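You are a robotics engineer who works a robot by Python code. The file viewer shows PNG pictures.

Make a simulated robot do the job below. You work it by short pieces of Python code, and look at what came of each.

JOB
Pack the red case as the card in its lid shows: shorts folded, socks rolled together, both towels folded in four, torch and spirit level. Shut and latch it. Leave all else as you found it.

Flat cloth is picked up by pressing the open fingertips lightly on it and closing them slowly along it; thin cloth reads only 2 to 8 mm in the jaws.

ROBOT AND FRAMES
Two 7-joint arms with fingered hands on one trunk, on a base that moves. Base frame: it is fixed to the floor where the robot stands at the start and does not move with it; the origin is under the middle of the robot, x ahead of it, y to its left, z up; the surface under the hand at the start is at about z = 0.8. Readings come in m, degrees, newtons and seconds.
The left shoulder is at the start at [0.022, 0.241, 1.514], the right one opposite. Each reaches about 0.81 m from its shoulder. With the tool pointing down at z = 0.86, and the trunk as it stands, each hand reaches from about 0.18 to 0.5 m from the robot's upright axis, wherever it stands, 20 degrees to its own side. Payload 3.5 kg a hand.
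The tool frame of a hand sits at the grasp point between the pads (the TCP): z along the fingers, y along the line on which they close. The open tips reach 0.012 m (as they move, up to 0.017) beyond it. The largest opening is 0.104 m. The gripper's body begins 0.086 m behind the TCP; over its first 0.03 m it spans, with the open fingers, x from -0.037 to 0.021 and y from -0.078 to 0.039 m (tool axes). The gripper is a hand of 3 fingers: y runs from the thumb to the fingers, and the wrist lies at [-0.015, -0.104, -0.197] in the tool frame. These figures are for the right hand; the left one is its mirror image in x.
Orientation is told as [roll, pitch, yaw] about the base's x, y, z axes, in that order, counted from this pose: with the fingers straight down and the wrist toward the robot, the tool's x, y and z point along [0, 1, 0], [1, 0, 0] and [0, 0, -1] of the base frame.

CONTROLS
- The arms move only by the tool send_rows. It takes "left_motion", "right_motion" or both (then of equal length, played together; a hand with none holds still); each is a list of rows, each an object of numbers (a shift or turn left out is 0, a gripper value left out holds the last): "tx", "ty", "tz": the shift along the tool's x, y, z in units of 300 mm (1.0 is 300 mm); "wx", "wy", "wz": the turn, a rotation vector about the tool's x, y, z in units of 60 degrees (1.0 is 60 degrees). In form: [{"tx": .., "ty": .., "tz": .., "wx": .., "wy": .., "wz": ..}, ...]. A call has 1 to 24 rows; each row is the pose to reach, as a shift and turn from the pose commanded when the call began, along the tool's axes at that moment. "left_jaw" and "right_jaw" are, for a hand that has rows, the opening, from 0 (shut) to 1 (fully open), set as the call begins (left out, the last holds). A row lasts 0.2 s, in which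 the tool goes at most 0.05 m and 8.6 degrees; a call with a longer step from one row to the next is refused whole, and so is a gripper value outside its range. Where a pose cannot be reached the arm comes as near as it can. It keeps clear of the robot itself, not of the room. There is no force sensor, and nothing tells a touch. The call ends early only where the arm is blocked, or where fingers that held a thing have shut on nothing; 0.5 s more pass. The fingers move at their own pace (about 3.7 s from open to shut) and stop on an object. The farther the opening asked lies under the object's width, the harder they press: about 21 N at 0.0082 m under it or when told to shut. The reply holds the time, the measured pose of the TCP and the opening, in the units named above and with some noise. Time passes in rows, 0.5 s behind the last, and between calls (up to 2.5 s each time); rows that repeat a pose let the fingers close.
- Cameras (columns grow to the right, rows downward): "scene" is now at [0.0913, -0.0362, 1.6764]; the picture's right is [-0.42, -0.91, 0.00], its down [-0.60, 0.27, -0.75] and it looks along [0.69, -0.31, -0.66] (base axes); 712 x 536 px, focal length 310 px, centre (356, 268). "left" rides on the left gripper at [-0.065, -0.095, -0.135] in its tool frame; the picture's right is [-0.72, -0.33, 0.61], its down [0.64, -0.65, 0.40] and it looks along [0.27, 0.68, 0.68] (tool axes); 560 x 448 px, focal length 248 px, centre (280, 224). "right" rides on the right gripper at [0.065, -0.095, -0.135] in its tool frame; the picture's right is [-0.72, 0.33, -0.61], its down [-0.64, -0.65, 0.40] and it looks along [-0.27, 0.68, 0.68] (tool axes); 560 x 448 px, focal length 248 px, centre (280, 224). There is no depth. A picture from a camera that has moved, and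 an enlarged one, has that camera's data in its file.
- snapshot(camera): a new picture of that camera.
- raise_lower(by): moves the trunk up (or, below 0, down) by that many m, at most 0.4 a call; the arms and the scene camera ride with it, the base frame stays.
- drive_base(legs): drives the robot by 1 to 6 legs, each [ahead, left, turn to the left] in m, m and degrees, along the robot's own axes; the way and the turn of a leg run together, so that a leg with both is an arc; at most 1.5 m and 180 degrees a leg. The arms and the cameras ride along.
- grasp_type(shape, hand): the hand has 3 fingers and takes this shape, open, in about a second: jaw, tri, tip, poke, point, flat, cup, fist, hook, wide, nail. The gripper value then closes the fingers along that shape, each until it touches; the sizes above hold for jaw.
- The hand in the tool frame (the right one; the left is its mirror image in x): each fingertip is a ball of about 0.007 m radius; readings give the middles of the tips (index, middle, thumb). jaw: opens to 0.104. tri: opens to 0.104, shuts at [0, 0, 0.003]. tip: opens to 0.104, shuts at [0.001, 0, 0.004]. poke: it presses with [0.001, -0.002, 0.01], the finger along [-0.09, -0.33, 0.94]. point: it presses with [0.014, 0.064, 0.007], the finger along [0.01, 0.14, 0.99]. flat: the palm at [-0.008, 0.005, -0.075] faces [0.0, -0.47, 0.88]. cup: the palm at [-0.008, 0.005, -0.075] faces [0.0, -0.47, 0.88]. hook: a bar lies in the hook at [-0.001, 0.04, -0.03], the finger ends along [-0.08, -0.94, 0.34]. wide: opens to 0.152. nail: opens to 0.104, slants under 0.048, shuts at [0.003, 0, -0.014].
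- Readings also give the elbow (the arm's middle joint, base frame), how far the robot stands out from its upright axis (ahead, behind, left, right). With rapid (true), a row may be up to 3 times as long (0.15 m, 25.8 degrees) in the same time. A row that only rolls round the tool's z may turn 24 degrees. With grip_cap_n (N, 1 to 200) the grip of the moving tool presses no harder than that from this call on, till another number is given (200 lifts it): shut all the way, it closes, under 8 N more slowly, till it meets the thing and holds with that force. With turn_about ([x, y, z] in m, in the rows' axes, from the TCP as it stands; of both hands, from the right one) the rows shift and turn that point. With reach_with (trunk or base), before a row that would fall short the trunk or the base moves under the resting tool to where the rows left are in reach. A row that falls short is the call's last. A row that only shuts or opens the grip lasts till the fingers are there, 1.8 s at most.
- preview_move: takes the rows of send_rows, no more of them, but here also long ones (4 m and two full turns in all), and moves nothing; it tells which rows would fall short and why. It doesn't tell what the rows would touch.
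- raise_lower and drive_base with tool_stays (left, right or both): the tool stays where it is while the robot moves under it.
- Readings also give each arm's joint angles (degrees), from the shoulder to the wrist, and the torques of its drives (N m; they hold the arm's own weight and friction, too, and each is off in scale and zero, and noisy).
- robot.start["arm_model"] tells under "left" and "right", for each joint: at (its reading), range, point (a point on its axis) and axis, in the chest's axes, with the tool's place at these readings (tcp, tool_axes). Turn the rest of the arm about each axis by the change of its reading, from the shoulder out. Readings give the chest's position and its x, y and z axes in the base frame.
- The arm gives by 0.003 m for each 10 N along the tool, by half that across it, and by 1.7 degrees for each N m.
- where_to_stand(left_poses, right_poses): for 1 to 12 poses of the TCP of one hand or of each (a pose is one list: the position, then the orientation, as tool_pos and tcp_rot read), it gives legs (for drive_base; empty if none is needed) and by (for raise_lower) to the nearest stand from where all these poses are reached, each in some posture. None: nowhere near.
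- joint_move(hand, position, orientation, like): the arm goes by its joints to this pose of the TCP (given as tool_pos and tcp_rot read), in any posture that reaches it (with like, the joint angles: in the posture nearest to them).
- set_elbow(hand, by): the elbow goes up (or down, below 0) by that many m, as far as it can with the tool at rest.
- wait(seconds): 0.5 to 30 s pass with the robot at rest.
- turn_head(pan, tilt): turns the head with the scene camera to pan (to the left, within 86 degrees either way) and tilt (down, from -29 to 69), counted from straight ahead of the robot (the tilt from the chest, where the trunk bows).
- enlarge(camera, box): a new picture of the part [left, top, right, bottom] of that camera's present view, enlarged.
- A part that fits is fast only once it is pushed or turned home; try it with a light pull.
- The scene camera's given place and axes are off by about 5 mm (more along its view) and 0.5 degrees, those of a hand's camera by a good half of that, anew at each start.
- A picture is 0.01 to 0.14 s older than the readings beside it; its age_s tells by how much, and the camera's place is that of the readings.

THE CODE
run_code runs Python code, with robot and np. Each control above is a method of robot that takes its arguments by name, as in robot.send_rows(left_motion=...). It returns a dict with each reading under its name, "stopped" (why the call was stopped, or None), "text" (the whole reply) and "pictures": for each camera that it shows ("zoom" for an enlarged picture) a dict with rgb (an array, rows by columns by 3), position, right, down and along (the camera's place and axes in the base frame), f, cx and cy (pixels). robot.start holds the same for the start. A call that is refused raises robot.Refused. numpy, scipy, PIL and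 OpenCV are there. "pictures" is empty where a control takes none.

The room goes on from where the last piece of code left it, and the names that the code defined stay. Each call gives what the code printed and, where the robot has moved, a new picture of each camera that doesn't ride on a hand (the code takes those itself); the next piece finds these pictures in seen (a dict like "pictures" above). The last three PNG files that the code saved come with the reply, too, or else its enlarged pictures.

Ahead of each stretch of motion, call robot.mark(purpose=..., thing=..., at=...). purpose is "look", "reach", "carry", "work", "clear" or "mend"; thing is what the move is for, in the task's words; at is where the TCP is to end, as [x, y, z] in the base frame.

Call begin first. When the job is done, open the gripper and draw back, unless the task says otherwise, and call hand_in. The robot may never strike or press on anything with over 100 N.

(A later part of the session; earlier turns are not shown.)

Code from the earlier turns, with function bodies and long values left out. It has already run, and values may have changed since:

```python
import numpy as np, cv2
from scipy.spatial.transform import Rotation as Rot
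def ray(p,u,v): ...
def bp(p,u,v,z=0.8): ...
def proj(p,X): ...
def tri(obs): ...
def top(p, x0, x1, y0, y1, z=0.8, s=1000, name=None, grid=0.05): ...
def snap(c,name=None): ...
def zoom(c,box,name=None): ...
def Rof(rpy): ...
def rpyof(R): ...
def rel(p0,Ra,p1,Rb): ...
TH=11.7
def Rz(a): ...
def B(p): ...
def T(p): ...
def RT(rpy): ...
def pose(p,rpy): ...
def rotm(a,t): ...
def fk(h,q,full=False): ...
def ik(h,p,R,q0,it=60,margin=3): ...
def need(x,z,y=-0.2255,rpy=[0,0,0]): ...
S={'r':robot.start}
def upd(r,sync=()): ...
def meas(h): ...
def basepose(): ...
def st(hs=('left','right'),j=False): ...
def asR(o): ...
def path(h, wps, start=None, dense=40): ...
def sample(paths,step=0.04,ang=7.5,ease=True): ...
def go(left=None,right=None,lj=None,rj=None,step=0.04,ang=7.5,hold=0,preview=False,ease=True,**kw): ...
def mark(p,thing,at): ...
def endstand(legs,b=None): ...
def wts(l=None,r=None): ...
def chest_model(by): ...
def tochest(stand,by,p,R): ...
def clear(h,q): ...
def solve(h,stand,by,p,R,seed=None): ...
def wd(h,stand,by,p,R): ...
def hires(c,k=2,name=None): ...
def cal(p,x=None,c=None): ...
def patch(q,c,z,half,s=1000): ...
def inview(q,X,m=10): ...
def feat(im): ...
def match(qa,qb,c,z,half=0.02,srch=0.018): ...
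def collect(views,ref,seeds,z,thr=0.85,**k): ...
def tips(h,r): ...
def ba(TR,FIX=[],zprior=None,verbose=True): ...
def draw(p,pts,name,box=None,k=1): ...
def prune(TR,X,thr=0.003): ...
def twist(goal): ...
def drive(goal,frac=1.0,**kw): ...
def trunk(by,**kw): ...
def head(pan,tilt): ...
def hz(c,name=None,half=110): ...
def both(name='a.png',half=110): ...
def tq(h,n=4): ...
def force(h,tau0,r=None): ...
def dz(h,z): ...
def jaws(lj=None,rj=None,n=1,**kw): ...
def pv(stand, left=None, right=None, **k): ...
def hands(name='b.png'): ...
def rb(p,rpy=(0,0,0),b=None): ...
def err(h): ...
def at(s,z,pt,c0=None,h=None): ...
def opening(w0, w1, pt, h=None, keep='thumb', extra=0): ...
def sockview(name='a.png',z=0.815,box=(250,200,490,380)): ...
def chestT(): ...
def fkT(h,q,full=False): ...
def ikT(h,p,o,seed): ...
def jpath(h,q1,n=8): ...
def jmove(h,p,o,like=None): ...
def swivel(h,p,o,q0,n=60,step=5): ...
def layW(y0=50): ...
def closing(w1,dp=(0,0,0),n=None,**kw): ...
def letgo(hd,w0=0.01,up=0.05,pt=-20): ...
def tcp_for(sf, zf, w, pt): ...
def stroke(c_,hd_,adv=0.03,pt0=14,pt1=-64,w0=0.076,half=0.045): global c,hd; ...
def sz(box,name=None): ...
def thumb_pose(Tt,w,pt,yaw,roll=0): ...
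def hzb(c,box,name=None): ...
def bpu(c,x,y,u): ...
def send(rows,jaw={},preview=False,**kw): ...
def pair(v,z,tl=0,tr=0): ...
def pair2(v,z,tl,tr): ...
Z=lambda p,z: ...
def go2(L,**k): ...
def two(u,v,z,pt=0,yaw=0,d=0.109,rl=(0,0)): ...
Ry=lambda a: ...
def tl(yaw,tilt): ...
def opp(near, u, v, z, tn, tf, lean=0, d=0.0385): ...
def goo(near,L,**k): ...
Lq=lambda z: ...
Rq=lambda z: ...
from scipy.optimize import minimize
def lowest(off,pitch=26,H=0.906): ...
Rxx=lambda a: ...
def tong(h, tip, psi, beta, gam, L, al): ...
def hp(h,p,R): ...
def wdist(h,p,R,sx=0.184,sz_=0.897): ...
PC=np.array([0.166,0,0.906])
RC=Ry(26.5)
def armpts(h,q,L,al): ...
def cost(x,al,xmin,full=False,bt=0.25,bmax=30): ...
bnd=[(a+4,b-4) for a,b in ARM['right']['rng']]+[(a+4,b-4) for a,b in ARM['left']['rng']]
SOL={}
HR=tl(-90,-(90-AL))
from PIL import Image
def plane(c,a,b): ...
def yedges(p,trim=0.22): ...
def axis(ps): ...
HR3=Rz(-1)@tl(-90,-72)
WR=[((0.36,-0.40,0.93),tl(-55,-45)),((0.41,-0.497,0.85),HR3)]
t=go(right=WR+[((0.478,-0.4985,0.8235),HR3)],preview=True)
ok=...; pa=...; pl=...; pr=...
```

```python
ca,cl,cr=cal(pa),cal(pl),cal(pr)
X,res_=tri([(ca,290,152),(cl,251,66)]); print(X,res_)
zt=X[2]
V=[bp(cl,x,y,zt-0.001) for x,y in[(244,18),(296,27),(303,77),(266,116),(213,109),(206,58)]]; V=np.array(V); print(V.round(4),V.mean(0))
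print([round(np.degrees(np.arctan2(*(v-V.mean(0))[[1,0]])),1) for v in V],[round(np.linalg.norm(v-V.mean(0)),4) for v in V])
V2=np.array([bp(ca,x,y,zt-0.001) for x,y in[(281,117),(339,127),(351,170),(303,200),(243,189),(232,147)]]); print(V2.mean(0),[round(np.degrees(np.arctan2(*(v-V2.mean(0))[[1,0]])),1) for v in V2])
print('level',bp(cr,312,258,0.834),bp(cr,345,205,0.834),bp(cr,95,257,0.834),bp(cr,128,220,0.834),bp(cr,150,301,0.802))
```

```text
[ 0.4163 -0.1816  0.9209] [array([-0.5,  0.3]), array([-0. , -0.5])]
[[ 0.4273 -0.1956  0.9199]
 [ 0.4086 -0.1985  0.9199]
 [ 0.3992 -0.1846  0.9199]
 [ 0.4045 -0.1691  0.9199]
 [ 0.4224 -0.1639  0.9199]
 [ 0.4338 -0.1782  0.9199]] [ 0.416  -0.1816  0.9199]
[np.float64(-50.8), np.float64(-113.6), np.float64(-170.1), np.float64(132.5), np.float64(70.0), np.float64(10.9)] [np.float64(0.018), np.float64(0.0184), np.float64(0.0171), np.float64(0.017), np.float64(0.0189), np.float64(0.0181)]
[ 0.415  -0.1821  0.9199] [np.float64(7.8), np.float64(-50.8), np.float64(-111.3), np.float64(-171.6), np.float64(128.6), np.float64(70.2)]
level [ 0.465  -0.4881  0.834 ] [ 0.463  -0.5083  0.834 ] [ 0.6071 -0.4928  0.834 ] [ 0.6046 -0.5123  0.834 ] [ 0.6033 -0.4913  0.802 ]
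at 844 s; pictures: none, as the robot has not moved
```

```python
RLt=[0,0,-21]; PT=np.array([0.4158,-0.183,0.9125]); PV=np.array([0.477,-0.4985,0.8235])
ok=go(left=[(Z(PT,0.955),RLt),(PT,RLt)],right=[((0.44,-0.4975,0.828),HR3),(PV,HR3)],lj=0.052,rj=0.044,step=0.015)
st()
if ok:
    ok=jaws(0.0,0.0,n=8,grip_cap_n=200); st()
    ok=ok and go(left=[(Z(PT,0.94),RLt)],right=[(PV+[-0.01,0,0.035],HR3)],step=0.012); st()
    print(S['r']['left_fingertips'],S['r']['right_fingertips'])
pl0=hzb('left',[240,220,440,380],'c.png'); pr0=hzb('right',[100,220,320,396],'b.png')
```

```text
left T [ 0.4158 -0.1824  0.913 ] rpy [ -0.2   0.1 -20.9] err mm [0.  0.6 0.5] w 0.0525
right T [ 0.4762 -0.498   0.8235] rpy [ 72.1  -0.1 -91.1] err mm [-0.8  0.5  0. ] w 0.0441
t 845.7 base [-0.1812 -0.1808 -0.9   ] chest z 1.2134
left T [ 0.4158 -0.1823  0.9131] rpy [ -0.2   0.1 -20.9] err mm [-0.   0.7  0.6] w 0.0252
right T [ 0.4764 -0.4975  0.8237] rpy [ 72.1  -0.1 -91.1] err mm [-0.6  1.   0.2] w 0.0137
t 848.9 base [-0.1812 -0.1808 -0.9   ] chest z 1.2134
left T [ 0.4161 -0.1831  0.9406] rpy [ -0.2   0.1 -21. ] err mm [ 0.3 -0.1  0.6] w 0.0252
right T [ 0.4664 -0.4981  0.8583] rpy [ 71.9  -0.1 -91.1] err mm [-0.6  0.4 -0.2] w 0.0137
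t 850.4 base [-0.1812 -0.1808 -0.9   ] chest z 1.2133
[[-0.0044, 0.0189, 0.004], [0.0116, 0.0201, 0.0037], [-0.0003, -0.0227, 0.0029]] [[0.0051, 0.0144, 0.0035], [-0.0114, 0.0142, 0.005], [0.0001, -0.0159, 0.0033]]
at 850 s; pictures: scene, c.png, b.png
```

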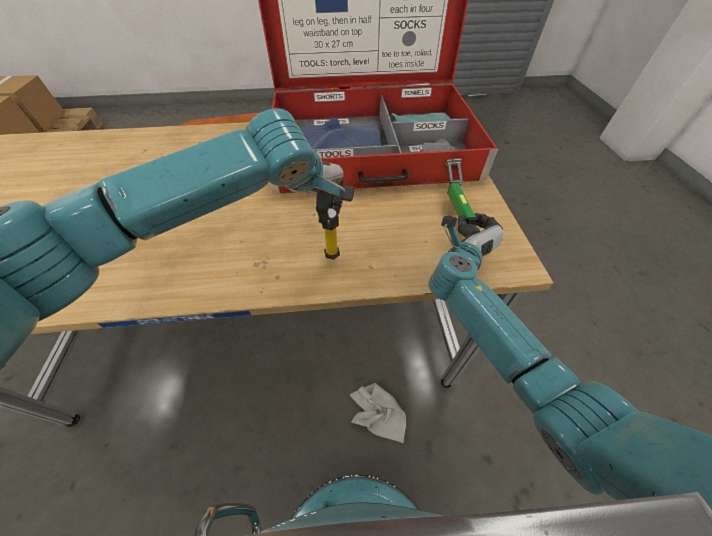

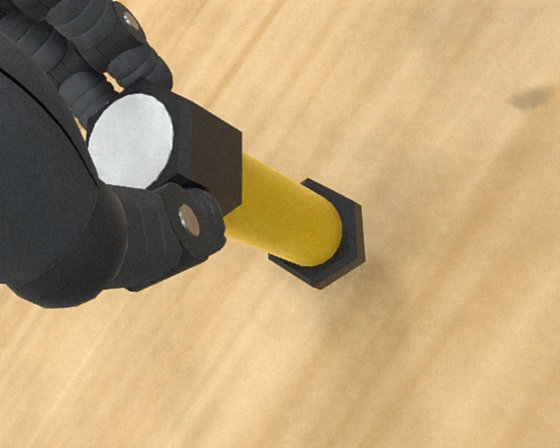

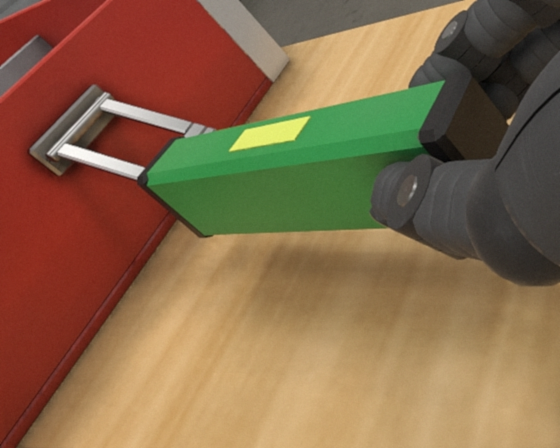

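```python
W=[((0.42,-0.49,0.94),HR3),((0.39,-0.43,0.98),tl(-45,-42)),((0.39,-0.40,0.97),[-18,0,0])]
t=go(right=W,preview=True); print(t)
if 'every row' in t:
    ok=go(right=W,step=0.035); st(j=True)
    pl1=hzb('left',[240,220,440,380],'c.png'); pr1=hzb('right',[100,220,320,396],'b.png')
    r=robot.wait(seconds=5); upd(r); print(S['r']['left_fingertips'],S['r']['right_fingertips'])
    pl2=hzb('left',[240,220,440,380]); pr2=hzb('right',[100,220,320,396])
    df=lambda a,b:np.clip(np.abs(a['rgb'].astype(int)-b['rgb'].astype(int)).sum(2)*2,0,255).astype('uint8')
    Image.fromarray(np.hstack([df(pl1,pl2),df(pr1,pr2)])).save('a.png')
```

```text
every row is in reach
left T [ 0.416  -0.1832  0.9405] rpy [ -0.2   0.1 -21. ] err mm [ 0.2 -0.2  0.5] w 0.0252
   q [79.3, 14.8, -77.6, 79.6, 46.0, -67.2, 46.4] tq [14.53, -0.36, 5.88, 1.89, -0.34, 0.54, 0.01] elbow [0.1737 0.1039 1.126 ]
right T [ 0.3899 -0.3994  0.9699] rpy [-18.   -0.2   0.1] err mm [-0.1  0.6 -0.1] w 0.0139
   q [57.4, 25.4, -44.4, 101.0, 16.3, -100.8, 31.8] tq [16.91, 0.83, 6.54, 4.67, -0.43, 0.35, 0.05] elbow [ 0.1073 -0.5369  1.047 ]
t 854.8 base [-0.1812 -0.1808 -0.9   ] chest z 1.2131
[[-0.0066, 0.0182, 0.0034], [0.0116, 0.0201, 0.0037], [-0.0003, -0.0227, 0.0029]] [[0.0051, 0.0144, 0.0035], [-0.0114, 0.0142, 0.005], [0.0001, -0.0159, 0.0033]]
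at 860 s; pictures: scene, c.png, b.png, a.png
```

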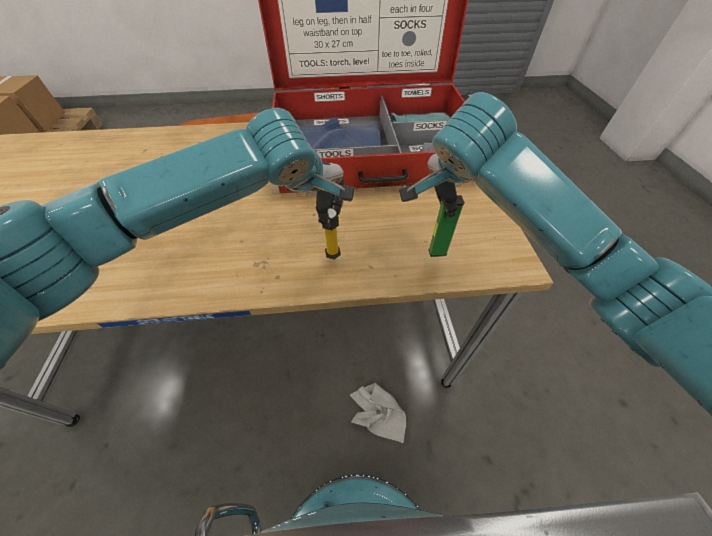

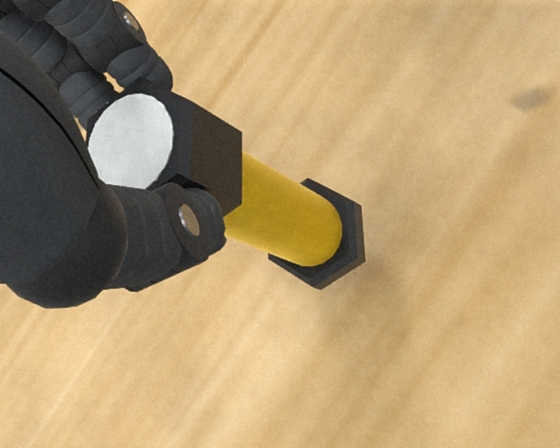

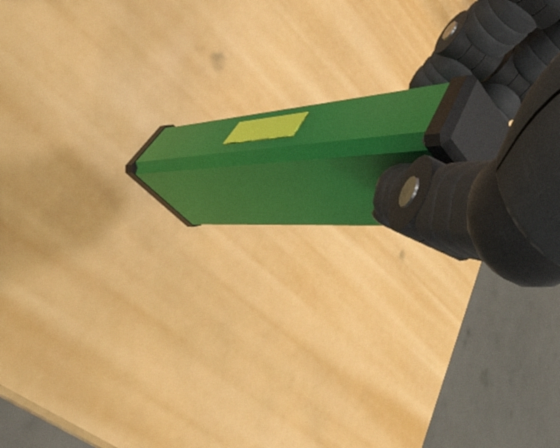

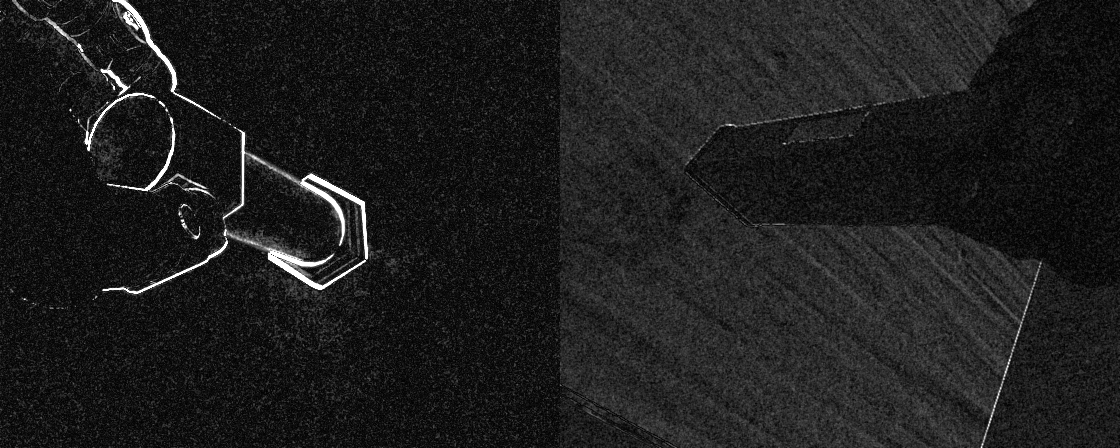

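```python
r=robot.wait(seconds=8); upd(r); print(S['r']['left_fingertips'],S['r']['right_fingertips'],S['r']['left_width'])
pl3=hzb('left',[240,220,440,380]); pr3=hzb('right',[100,220,320,396],'b.png')
Image.fromarray(np.hstack([df(pl3,pl2),pl3['rgb']])).save('a.png')
pa=sz([300,185,470,285],'c.png')
```

```text
[[-0.0066, 0.0182, 0.0034], [0.011, 0.0192, 0.0034], [-0.0003, -0.0227, 0.0029]] [[0.0051, 0.0144, 0.0035], [-0.0114, 0.0142, 0.005], [0.0001, -0.0159, 0.0033]] 0.0248
Traceback (most recent call last):
  File "code308", line 3, in <module>
    Image.fromarray(np.hstack([df(pl3,pl2),pl3['rgb']])).save('a.png')
                    ~~~~~~~~~^^^^^^^^^^^^^^^^^^^^^^^^^^
ValueError: all the input arrays must have same number of dimensions, but the array at index 0 has 2 dimension(s) and the array at index 1 has 3 dimension(s)
at 868 s; pictures: scene, b.png
```

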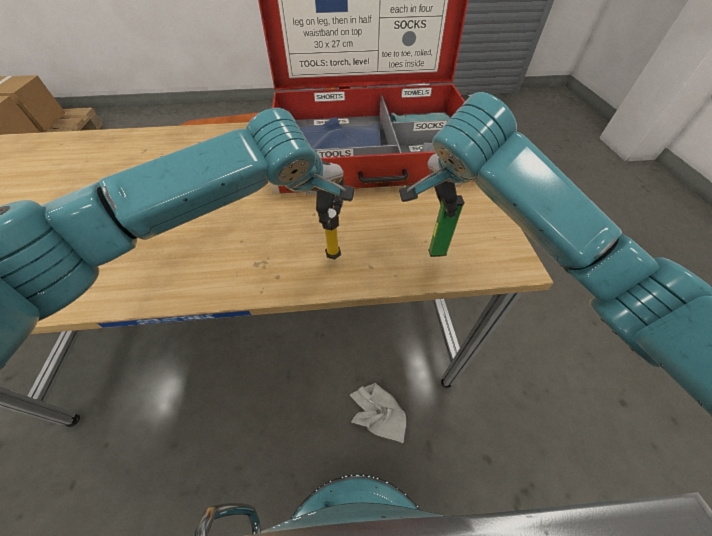

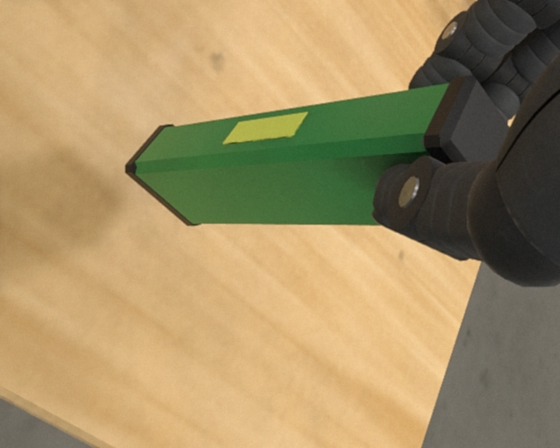

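```python
Image.fromarray(np.hstack([np.dstack([df(pl3,pl2)]*3),pl3['rgb']])).save('a.png')
pa=sz([300,185,470,285],'c.png')
```

```text
at 868 s; pictures: a.png, c.png
```

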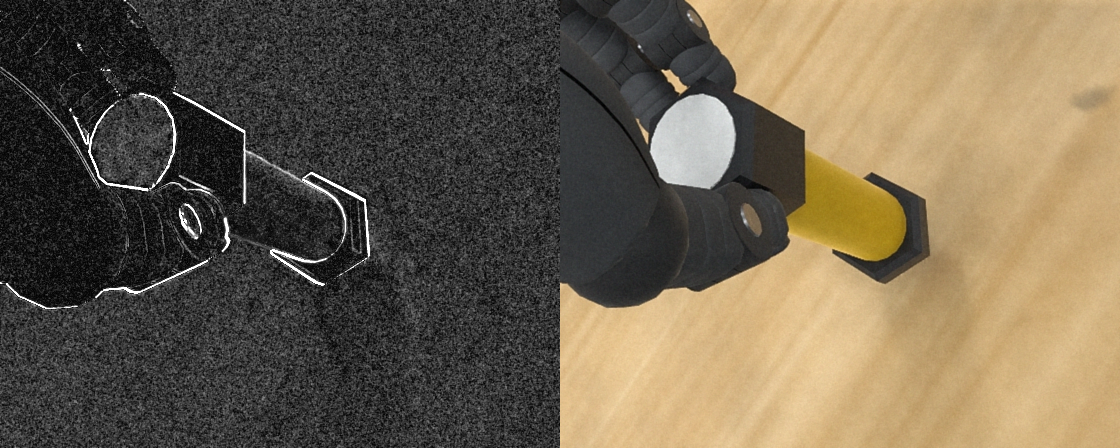

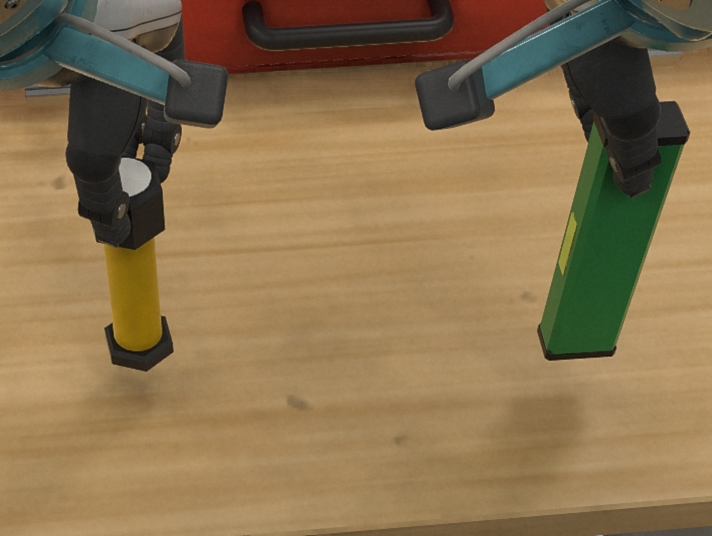

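```python
ca,cr,cl=cal(pa),cal(pr3),cal(pl3)
A1,r1=tri([(ca,546,359),(cr,127,170)]); A2,r2=tri([(ca,613,356),(cr,193,226)]); print(A1,r1,A2,r2)
pR,RR_=meas('right'); pL,RL_=meas('left')
print('level corners in hand',RR_.T@(A1-pR),RR_.T@(A2-pR))
T1,r1=tri([(ca,146,370),(cl,369,254)]); T2,r2=tri([(ca,113,363),(cl,326,283)]); print(T1,r1,T2,r2,RL_.T@(T1-pL),RL_.T@(T2-pL))
X,r1=tri([(ca,131,177),(cl,133,141)]); print('lens',RL_.T@(X-pL),r1)
d,N_,O_=axis([pa,pl3]); print(RL_.T@d)
```

```text
[ 0.3817 -0.391   0.8359] [array([ 1.5, -0.4]), array([-1.8, -1.2])] [ 0.3819 -0.4266  0.8346] [array([ 1.6, -0.9]), array([-2.3, -0.9])]
level corners in hand [ 0.0496 -0.0088  0.1253] [ 0.0162 -0.0087  0.1375]
[ 0.3979 -0.1852  0.8301] [array([0.3, 0. ]), array([-0.4,  0.3])] [ 0.4041 -0.1681  0.8302] [array([-0.1, -0. ]), array([ 0.1, -0.1])] [-0.0081 -0.0161  0.1105] [ 0.0101 -0.0163  0.1103]
lens [-0.005  -0.0081 -0.0147] [array([-2.1, -1.8]), array([ 5.1, -1.2])]
[0.0355 0.0819 0.996 ]
at 868 s; pictures: none, as the robot has not moved
```

```python
TIP={'right':np.array([0.033,0.002,0.131]),'left':np.array([0.001,-0.0005,0.1105])}
DIR={'right':np.array([0.343,0,0.939]),'left':np.array([0,0,1.0])}
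def armpts(h,q):
    p,R,pts,_=fk(h,q,True); p=PC+RC@p; R=RC@R
    P,r_=hp(h,p,R); e=PC+RC@pts[3]; w=PC+RC@pts[5]
    P=np.vstack([P,w*0.75+e*0.25,w*0.5+e*0.5]); r_=np.r_[r_,0.05,0.05]
    return p+R@TIP[h],R@DIR[h],P,r_,p,R
def cost(x,xmin,full=False,bt=0.25,bmax=22,gh=0.035,gbm=0.025):
    tr,dr,Pr,rr,pr_,Rr=armpts('right',x[:7]); tl_,dl,Pl,rl,pl_,Rl=armpts('left',x[7:])
    gap=(np.linalg.norm(Pr[:,None]-Pl[None],axis=2)-rr[:,None]-rl[None]).min()
    P=np.vstack([Pr,Pl]); r_=np.r_[rr,rl]; gb=(np.hypot(np.maximum(np.hypot(P[:,0],P[:,1])-0.24,0),np.maximum(P[:,2]-bt,0))-r_).min()
    dv=tl_-tr
    pen=1000*(dv[0]**2+(dv[1]-0.04)**2+dv[2]**2)+300*max(0,gh-gap)**2+300*max(0,gbm-gb)**2+300*max(0,xmin-tr[0])**2
    pen+=30*sum(max(0,np.cos(np.radians(bmax))+d[2])**2 for d in(dr,dl))
    if full: return tr,tl_,dr,dl,gap,gb,(pr_,Rr),(pl_,Rl)
    return (tr[2]+tl_[2])/2+pen
def opt(xmin,n=8,x0=None,**k):
    best=None
    for s in range(n):
        g=lambda:[30,-12,np.random.uniform(-50,50),22,np.random.uniform(-50,50),np.random.uniform(-10,10),np.random.uniform(-50,50)]
        r=minimize(lambda x:cost(x,xmin,**k),np.array(g()+g()) if x0 is None else x0,bounds=bnd,method='L-BFGS-B',options={'maxiter':200,'eps':1e-4})
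        if best is None or r.fun<best.fun: best=r
    f=cost(best.x,xmin,True,**k)
    print(xmin,round(best.fun,4),np.round(best.x),[np.round(a,3) for a in f[:6]],'\n  R',f[6][0].round(3),np.round(rpyof(f[6][1])),' L',f[7][0].round(3),np.round(rpyof(f[7][1])))
    return best.x,f
np.random.seed(1)
for xm in(0.28,0.31,0.34): SOL[xm]=opt(xm,6)
```

```text
0.28 0.0188 [ 27. -14. -29.  22. -19.  -3.  -4.  25.  -2. -31.  20.  30.   8.  10.] [array([0.283, 0.025, 0.018]), array([0.283, 0.065, 0.017]), array([-0.355,  0.126, -0.926]), array([-0.223, -0.308, -0.925]), np.float64(0.035), np.float64(0.023)] 
  R [0.32  0.016 0.147] [ 1.  8. 49.]  L [0.309 0.098 0.12 ] [-17.  15.   4.]
0.31 0.0208 [ 31. -11. -37.  20.  29.   2. -35.  26. -16.  38.  20. -21.  10.  17.] [array([0.325, 0.024, 0.02 ]), array([0.325, 0.064, 0.02 ]), array([-0.309,  0.225, -0.924]), array([-0.093, -0.366, -0.926]), np.float64(0.034), np.float64(0.024)] 
  R [0.357 0.002 0.15 ] [ 2.  5. 43.]  L [0.336 0.104 0.123] [-16.  16.  30.]
0.34 0.0218 [ 28. -18.   3.  20. -29.   7.  -8.  27. -11.   7.  20.  48.   7. -25.] [array([0.34 , 0.028, 0.021]), array([0.34 , 0.068, 0.021]), array([-0.238,  0.296, -0.925]), array([-0.134, -0.353, -0.926]), np.float64(0.035), np.float64(0.025)] 
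  R [ 0.364 -0.002  0.151] [ 2.  3. 31.]  L [0.355 0.107 0.124] [-15.  17.  26.]
at 868 s; pictures: none, as the robot has not moved
```

```python
WL=[rb((0.50,0.12,0.95),[-5,0,-5]),rb((0.415,0.20,0.90),[-8,3,10]),rb((0.40,0.20,0.75),[-10,8,20]),rb((0.36,0.17,0.56),[-12,14,24])]
WR=[rb((0.50,-0.22,0.97),[-14,0,5]),rb((0.415,-0.22,0.92),[-10,0,15]),rb((0.40,-0.21,0.77),[-5,2,25]),rb((0.36,-0.15,0.58),[0,3,30])]
t=go(left=WL,right=WR,preview=True); print(t)
if 'every row' in t:
    mark('mend','white towel on the floor',(0.26,-0.33,0.15))
    ok=go(left=WL,right=WR,step=0.035); st(j=True); print(S['r']['stands out'])
    hands('b.png')
```

```text
every row is in reach
left T [ 0.182  -0.0169  0.56  ] rpy [-11.9  14.   23.1] err mm [ 0.6 -0.4  0. ] w 0.0248
   q [31.4, 30.8, -85.8, 74.7, 1.6, -44.5, 114.3] tq [6.32, 2.14, 2.87, 2.88, -0.38, 0.12, 0.05] elbow [0.0028 0.1863 0.962 ]
right T [ 0.1768 -0.335   0.5797] rpy [ 0.   3.1 29.1] err mm [ 0.5  1.4 -0.3] w 0.0137
   q [12.8, 27.9, -53.2, 79.4, 8.5, -29.8, 25.1] tq [6.33, 1.98, 3.18, 5.68, -0.05, 0.43, 0.07] elbow [-0.0769 -0.5437  0.936 ]
t 872.2 base [-0.1812 -0.1808 -0.9   ] chest z 1.2128
[0.42, 0.24, 0.44, 0.44]
at 872 s; pictures: scene, b.png
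```

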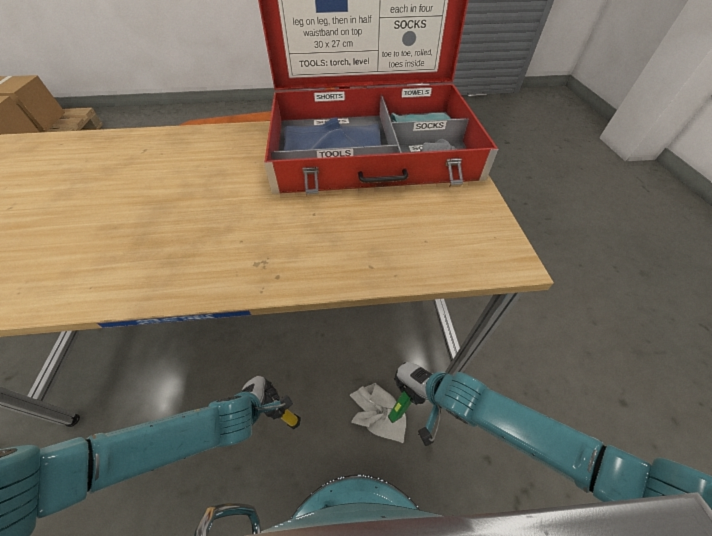

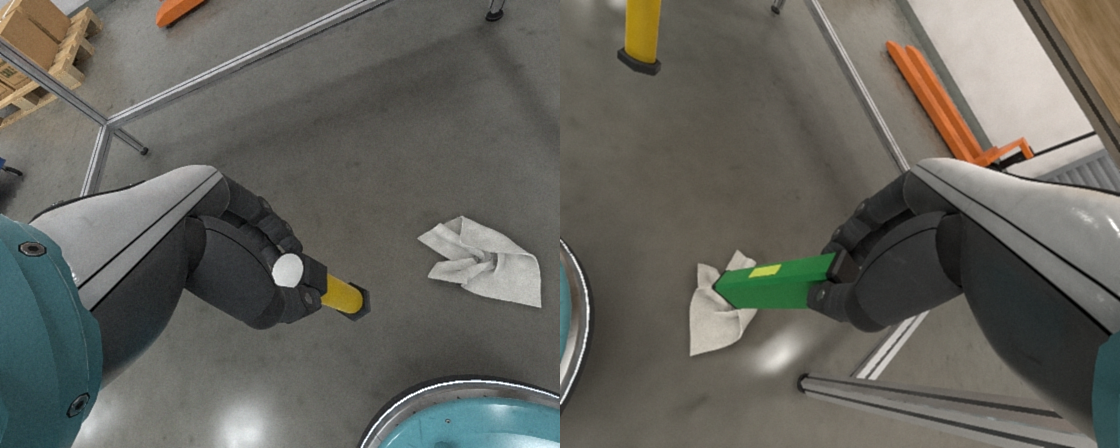

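```python
trunk(-0.307)
r=S['r']; b=basepose(); pc=Rz(-b[2])@(T(r['chest position'])-[b[0],b[1],0]); ax=np.array(r['chest axes']).T; Rc=Rz(-b[2])@Rz(-TH)@ax
print(pc,np.round(Rc,3),r['trunk travel left (down, up)'],r['stands out'])
head(0,56); st(j=True); hands('b.png')
```

```text
left T [ 0.1819 -0.0163  0.2538] rpy [-12.   14.1  23. ] err mm [0. 0. 0.] w 0.0248
right T [ 0.1763 -0.3358  0.2734] rpy [-0.2  2.9 29. ] err mm [0. 0. 0.] w 0.0139
t 876.5 base [-0.1812 -0.1808 -0.9   ] chest z 0.9059
[]
[ 0.1711 -0.0004  0.9059] [[ 0.881 -0.002  0.474]
 [ 0.002  1.     0.001]
 [-0.474  0.     0.881]] [0.0, 0.754] [0.42, 0.24, 0.4, 0.42]
left T [ 0.1816 -0.0165  0.2533] rpy [-12.   14.1  23. ] err mm [-0.2 -0.2 -0.5] w 0.0244
   q [4.7, 19.3, -30.8, 91.3, -17.7, -42.3, 76.5] tq [0.18, 1.36, 0.42, 4.65, -0.17, 0.42, 0.01] elbow [-0.0816  0.1435  0.621 ]
right T [ 0.1763 -0.3356  0.273 ] rpy [-0.1  2.9 29. ] err mm [ 0.   0.2 -0.4] w 0.0139
   q [4.2, 23.4, -32.6, 95.4, -2.6, -29.0, 12.6] tq [0.01, 1.46, 0.52, 6.08, 0.07, 0.47, 0.03] elbow [-0.0911 -0.5285  0.628 ]
t 877.6 base [-0.1812 -0.1808 -0.9   ] chest z 0.9059
at 878 s; pictures: scene, b.png
```

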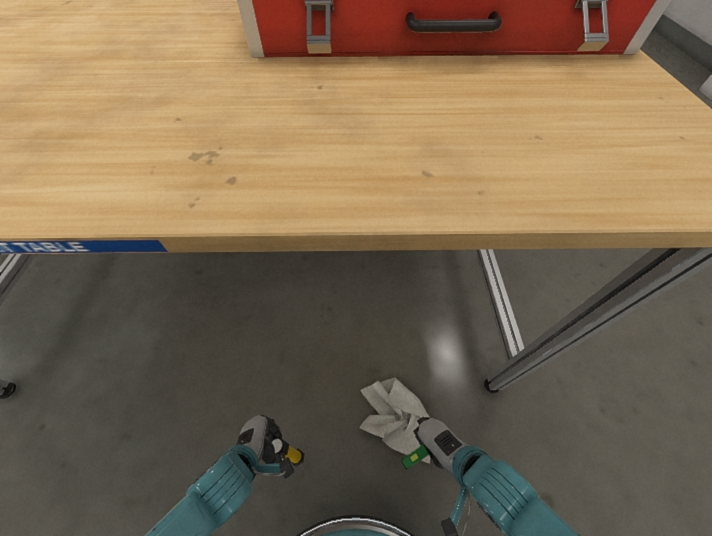

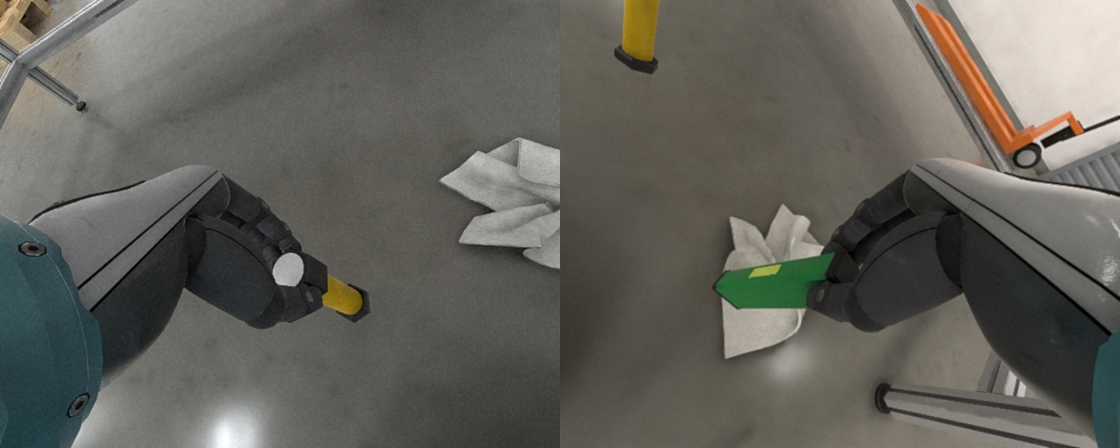

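```python
PC=np.array([0.1711,0,0.9059]); RC=Ry(28.3)
np.random.seed(2)
xo,fo=opt(0.335,5)
xo2,fo2=opt(0.335,1,x0=SOL[0.34][0])
def tcpb(h,tip,R): return np.array(tip)-R@TIP[h]
def tipw(h,tip,R):
    p=tcpb(h,tip,R); b=basepose(); return (Rz(b[2])@p+[b[0],b[1],0],Rz(b[2])@R)
for f in(fo,fo2):
  for z in(0.035,0.028,0.022,0.016):
    l=[tipw('left',f[1]*[1,1,0]+[0,0.06,0.10],f[7][1]),tipw('left',f[1]*[1,1,0]+[0,0,0.08],f[7][1]),tipw('left',f[1]*[1,1,0]+[0,0,z],f[7][1])]
    r_=[tipw('right',f[0]*[1,1,0]+[0,-0.06,0.10],f[6][1]),tipw('right',f[0]*[1,1,0]+[0,0,0.08],f[6][1]),tipw('right',f[0]*[1,1,0]+[0,0,z],f[6][1])]
    print(z,go(left=l,right=r_,preview=True,step=0.02)[:420].replace('\n',' | '))
```

```text
0.335 0.0204 [ 30. -17.  -6.  20. -39.   4.   6.  29.  -8.  -2.  20.  -7.   5.  22.] [array([0.335, 0.029, 0.02 ]), array([0.335, 0.069, 0.02 ]), array([-0.276,  0.254, -0.927]), array([-0.194, -0.288, -0.938]), np.float64(0.035), np.float64(0.025)] 
  R [0.363 0.004 0.15 ] [ 2.  4. 37.]  L [0.357 0.1   0.124] [-15.  14.   8.]
0.335 0.02 [ 30. -18.   1.  20. -30.   5.  -7.  29.  -9.  -0.  20.  45.   5. -22.] [array([0.335, 0.029, 0.02 ]), array([0.335, 0.069, 0.02 ]), array([-0.262,  0.275, -0.925]), array([-0.178, -0.331, -0.927]), np.float64(0.035), np.float64(0.025)] 
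  R [0.362 0.002 0.149] [ 2.  4. 33.]  L [0.355 0.105 0.122] [-15.  16.  18.]
0.035 every row is in reach
0.028 every row is in reach
0.022 every row is in reach
0.016 left hand would fall short: row 13 (row 13: the arm is stretched; short by 0.007 m and 0.0 degrees; no clear posture reaches the last pose from here; with reach_with the robot looks for a place from which the rows are in reach) | right hand would fall short: row 12, 13 (row 12: the arm would meet the robot's body; short by 0.006 m and 0.0 degrees; no clear posture reaches the last pose from here; with reach_with the ro
0.035 every row is in reach
0.028 every row is in reach
0.022 every row is in reach
0.016 left hand would fall short: row 13 (row 13: the arm is stretched; short by 0.009 m and 0.0 degrees; no clear posture reaches the last pose from here; with reach_with the robot looks for a place from which the rows are in reach) | right hand would fall short: row 13 (row 13: the arm is stretched; short by 0.004 m and 0.0 degrees; no clear posture reaches the last pose from here; with reach_with the robot looks for a pla
at 878 s; pictures: scene
```

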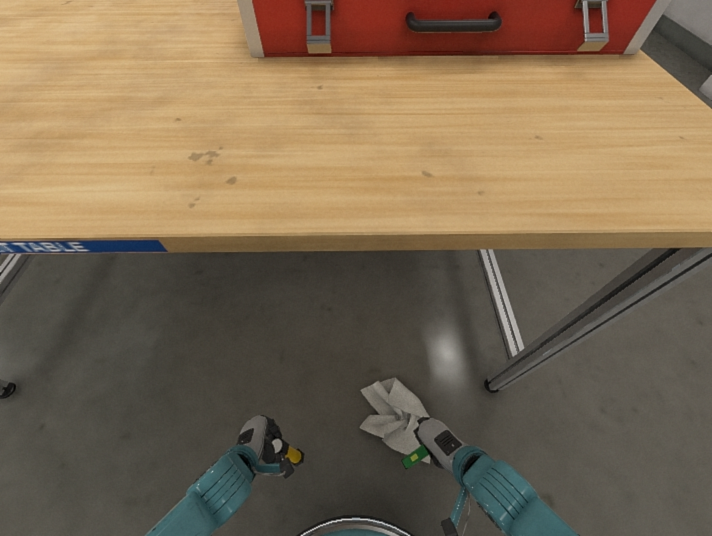

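```python
print(T(np.array(snap('scene')['position'])))
drive((-0.068,-0.366,0))
print(S['r']['stands out'])
pa=sz([250,340,450,490],'a.png'); ca=cal(pa); hands('b.png')
top(ca,0.12,0.42,-0.48,-0.14,z=0.015,s=1900,name='c.png',grid=0.02)
```

```text
[ 0.1214 -0.1857  1.03  ]
left T [ 0.2886 -0.1972  0.2531] rpy [-12.   14.1  24. ] err mm [0. 0. 0.] w 0.0244
right T [ 0.2886 -0.5164  0.2728] rpy [-0.1  2.9 30. ] err mm [0. 0. 0.] w 0.0139
t 879.3 base [-0.0735 -0.3686  0.1   ] chest z 0.9059
[0.42, 0.24, 0.4, 0.42]
at 879 s; pictures: scene, a.png, b.png, c.png
```

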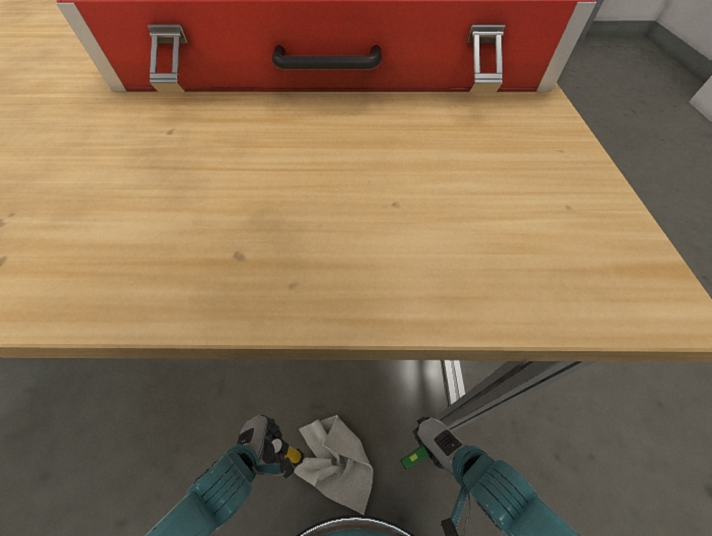

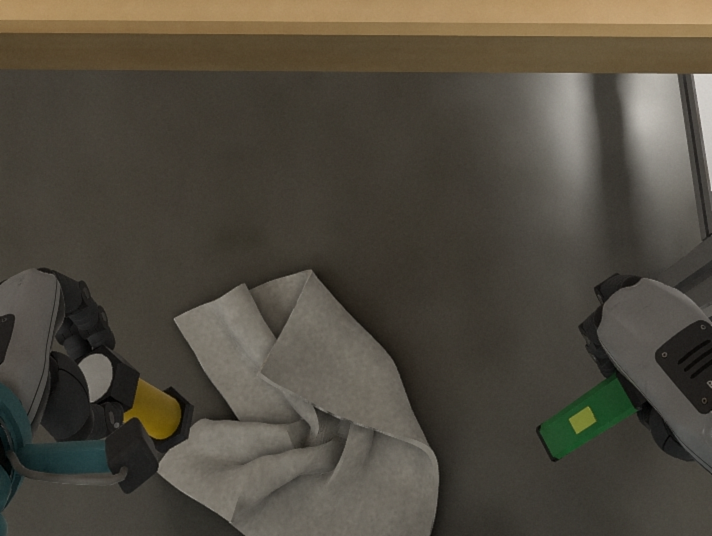

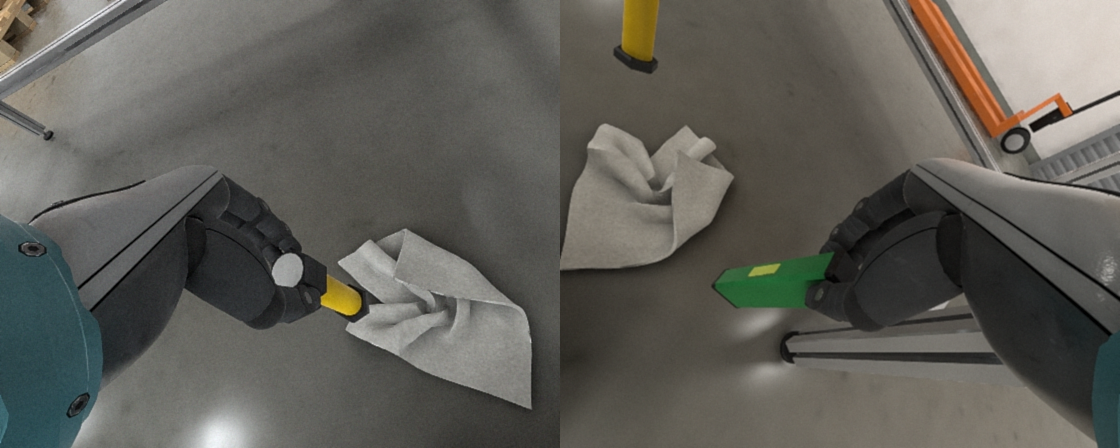

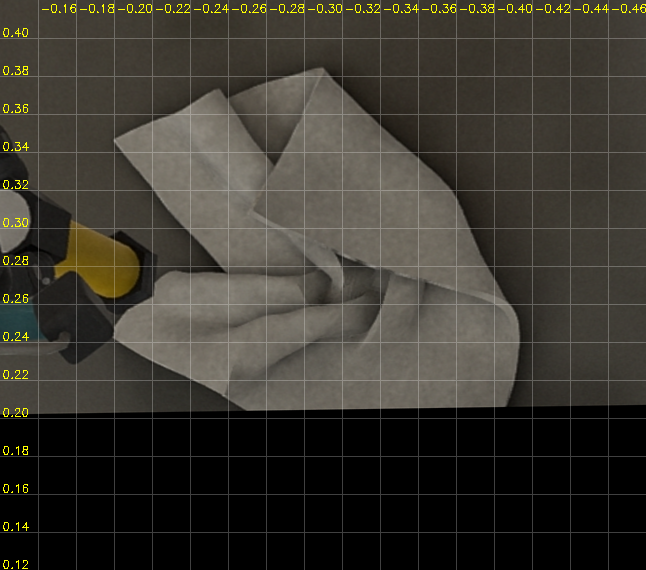

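```python
RT_={'right':fo2[6][1],'left':fo2[7][1]}
SH={'right':PC+RC@np.array([0.02,-0.2405,0]),'left':PC+RC@np.array([0.02,0.2405,0])}
def wdd(h,tip,R): 
    s=1 if h=='right' else -1
    return np.linalg.norm(tcpb(h,tip,R)+R@np.array([-0.015*s,-0.104,-0.197])-SH[h])
D0={'right':wdd('right',(0.335,0.029,0.0225),RT_['right']),'left':wdd('left',(0.335,0.069,0.0225),RT_['left'])}; print(D0)
def zmin(h,x,y):
    z=0.08
    while z>0.0095 and wdd(h,(x,y,z),RT_[h])<D0[h]: z-=0.0005
    return z
XS=0.365
for y in(-0.07,-0.04,-0.01,0.01,0.029): print('R',y,round(zmin('right',XS,y),4))
for y in(0.16,0.13,0.10,0.085,0.069): print('L',y,round(zmin('left',XS,y),4))
def tg(yl,yr,z=None,x=None):
    x=x or XS
    return tipw('left',(x,yl,z or zmin('left',x,yl)),RT_['left']),tipw('right',(x,yr,z or zmin('right',x,yr)),RT_['right'])
def gt(L,**k):
    W=[tg(*a) for a in L]; return go(left=[w[0] for w in W],right=[w[1] for w in W],**k)
L=[(0.165,-0.065,0.06),(0.165,-0.065)]
print(gt(L+[(0.13,-0.03),(0.10,0.0),(0.069,0.029)],preview=True,step=0.02))
```

```text
{'right': np.float64(0.579125895697677), 'left': np.float64(0.5790385893276043)}
R -0.07 0.0095
R -0.04 0.0115
R -0.01 0.018
R 0.01 0.0235
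R 0.029 0.029
L 0.16 0.0215
L 0.13 0.022
L 0.1 0.0245
L 0.085 0.026
L 0.069 0.0285
every row is in reach
at 879 s; pictures: scene
```

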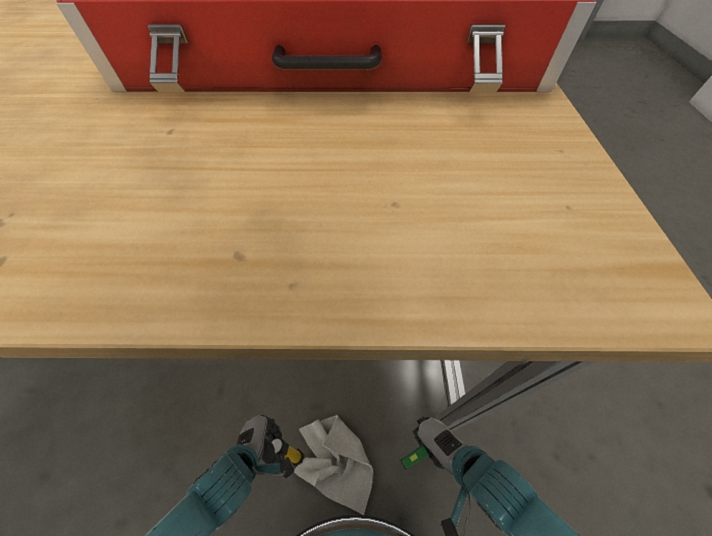

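```python
DM=0.5792
def zlow(h,x,y,R):
    s=1 if h=='right' else -1
    w=R@(np.array([-0.015*s,-0.104,-0.197])-TIP[h])+[x,y,0]-SH[h]
    return -w[2]-np.sqrt(max(DM**2-w[0]**2-w[1]**2,1e-4))
def zfloor(h,R):
    if h=='right':
        e=np.array([0.939,0,-0.343]); return 0.0178*abs((R@e)[2])+0.0105*abs(R[2,1])+0.002
    return 0.018*np.sqrt(max(0,1-R[2,2]**2))+0.002
def stepopt(x,yl,yr,R0s):
    def ev(w,full=False):
        Rl=Rot.from_rotvec(w[:3]).as_matrix()@R0s['left']; Rr=Rot.from_rotvec(w[3:]).as_matrix()@R0s['right']
        zl=max(zlow('left',x,yl,Rl),zfloor('left',Rl)); zr=max(zlow('right',x,yr,Rr),zfloor('right',Rr))
        a,ra=hp('left',tcpb('left',(x,yl,zl),Rl),Rl); b,rb_=hp('right',tcpb('right',(x,yr,zr),Rr),Rr)
        gap=(np.linalg.norm(a[:,None]-b[None],axis=2)-ra[:,None]-rb_[None]).min()
        P=np.vstack([a,b]); r_=np.r_[ra,rb_]; gb=(np.hypot(np.maximum(np.hypot(P[:,0],P[:,1])-0.24,0),np.maximum(P[:,2]-0.25,0))-r_).min()
        if full: return zl,zr,Rl,Rr,gap,gb
        return zl+zr+300*max(0,0.036-gap)**2+300*max(0,0.027-gb)**2+0.03*w@w
    r=minimize(ev,np.zeros(6),method='Nelder-Mead',options={'maxiter':1500,'xatol':1e-3,'fatol':1e-5,'initial_simplex':np.vstack([np.zeros(6),0.08*np.eye(6)])})
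    return ev(r.x,True)
SW=[]
for x,yl,yr in[(0.365,0.165,-0.065),(0.363,0.135,-0.035),(0.358,0.11,-0.01),(0.352,0.09,0.01),(0.345,0.079,0.02),(0.34,0.07,0.029)]:
    zl,zr,Rl,Rr,gap,gb=stepopt(x,yl,yr,RT_); SW.append(((x,yl,zl),Rl,(x,yr,zr),Rr))
    print(x,yl,yr,round(zl,4),round(zr,4),'low corner',round(zl-zfloor('left',Rl)+0.002,4),round(zr-zfloor('right',Rr)+0.002,4),np.round(rpyof(Rl)),np.round(rpyof(Rr)),round(gap,3),round(gb,3))
def gs(L,dz_=0,**k):
    return go(left=[tipw('left',np.array(s[0])+[0,0,dz_],s[1]) for s in L],right=[tipw('right',np.array(s[2])+[0,0,dz_],s[3]) for s in L],**k)
upw=lambda s,h_:(np.array(s[0])+[0,0,h_],s[1],np.array(s[2])+[0,0,h_],s[3])
print(gs([upw(SW[0],0.06)]+SW,preview=True,step=0.02))
```

```text
0.365 0.165 -0.065 0.0131 0.0076 low corner 0.009 0.002 [-7. 11. 22.] [-4.  5. 33.] 0.146 0.027
0.363 0.135 -0.035 0.0158 0.0095 low corner 0.0112 0.0031 [-9. 12. 22.] [-1.  3. 29.] 0.107 0.027
0.358 0.11 -0.01 0.0181 0.0148 low corner 0.0132 0.0079 [-10.  12.  21.] [ 1.  3. 29.] 0.073 0.027
0.352 0.09 0.01 0.0202 0.0191 low corner 0.0149 0.012 [-11.  13.  21.] [ 2.  3. 29.] 0.048 0.027
0.345 0.079 0.02 0.0209 0.0208 low corner 0.0153 0.0134 [-12.  14.  20.] [ 2.  3. 29.] 0.036 0.027
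0.34 0.07 0.029 0.0219 0.0227 low corner 0.0157 0.0149 [-13.  15.  21.] [ 4.  3. 30.] 0.036 0.027
every row is in reach
at 879 s; pictures: scene
```

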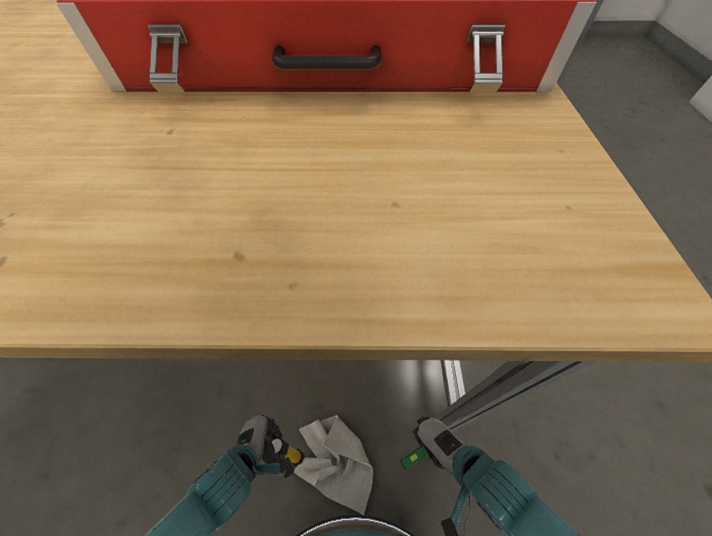

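```python
mark('mend','white towel on the floor',tipw('right',SW[2][2],SW[2][3])[0])
ok=gs([upw(SW[0],0.05),upw(SW[0],0.001)],step=0.02); st(); hands('c.png')
if ok:
    ok=gs(SW[1:3],step=0.012); st()
pa=sz([270,390,430,510],'a.png'); hands('b.png')
```

```text
left T [ 0.3054 -0.1829  0.1215] rpy [-7.3 11.  22.5] err mm [-0.4 -0.4 -0.3] w 0.0244
right T [ 0.3105 -0.4467  0.1421] rpy [-4.6  4.6 33.2] err mm [-1.2  0.1  0.6] w 0.0139
t 882.6 base [-0.0732 -0.369   0.1   ] chest z 0.906
left T [ 0.2992 -0.2327  0.1244] rpy [-10.4  12.4  21.2] err mm [-0.8 -0.4 -0. ] w 0.0241
right T [ 0.305  -0.4063  0.1452] rpy [ 0.3  3.2 29.5] err mm [-1.2 -0.6 -0.1] w 0.0139
t 886.3 base [-0.0732 -0.369   0.1   ] chest z 0.9061
at 886 s; pictures: scene, c.png, a.png, b.png
```

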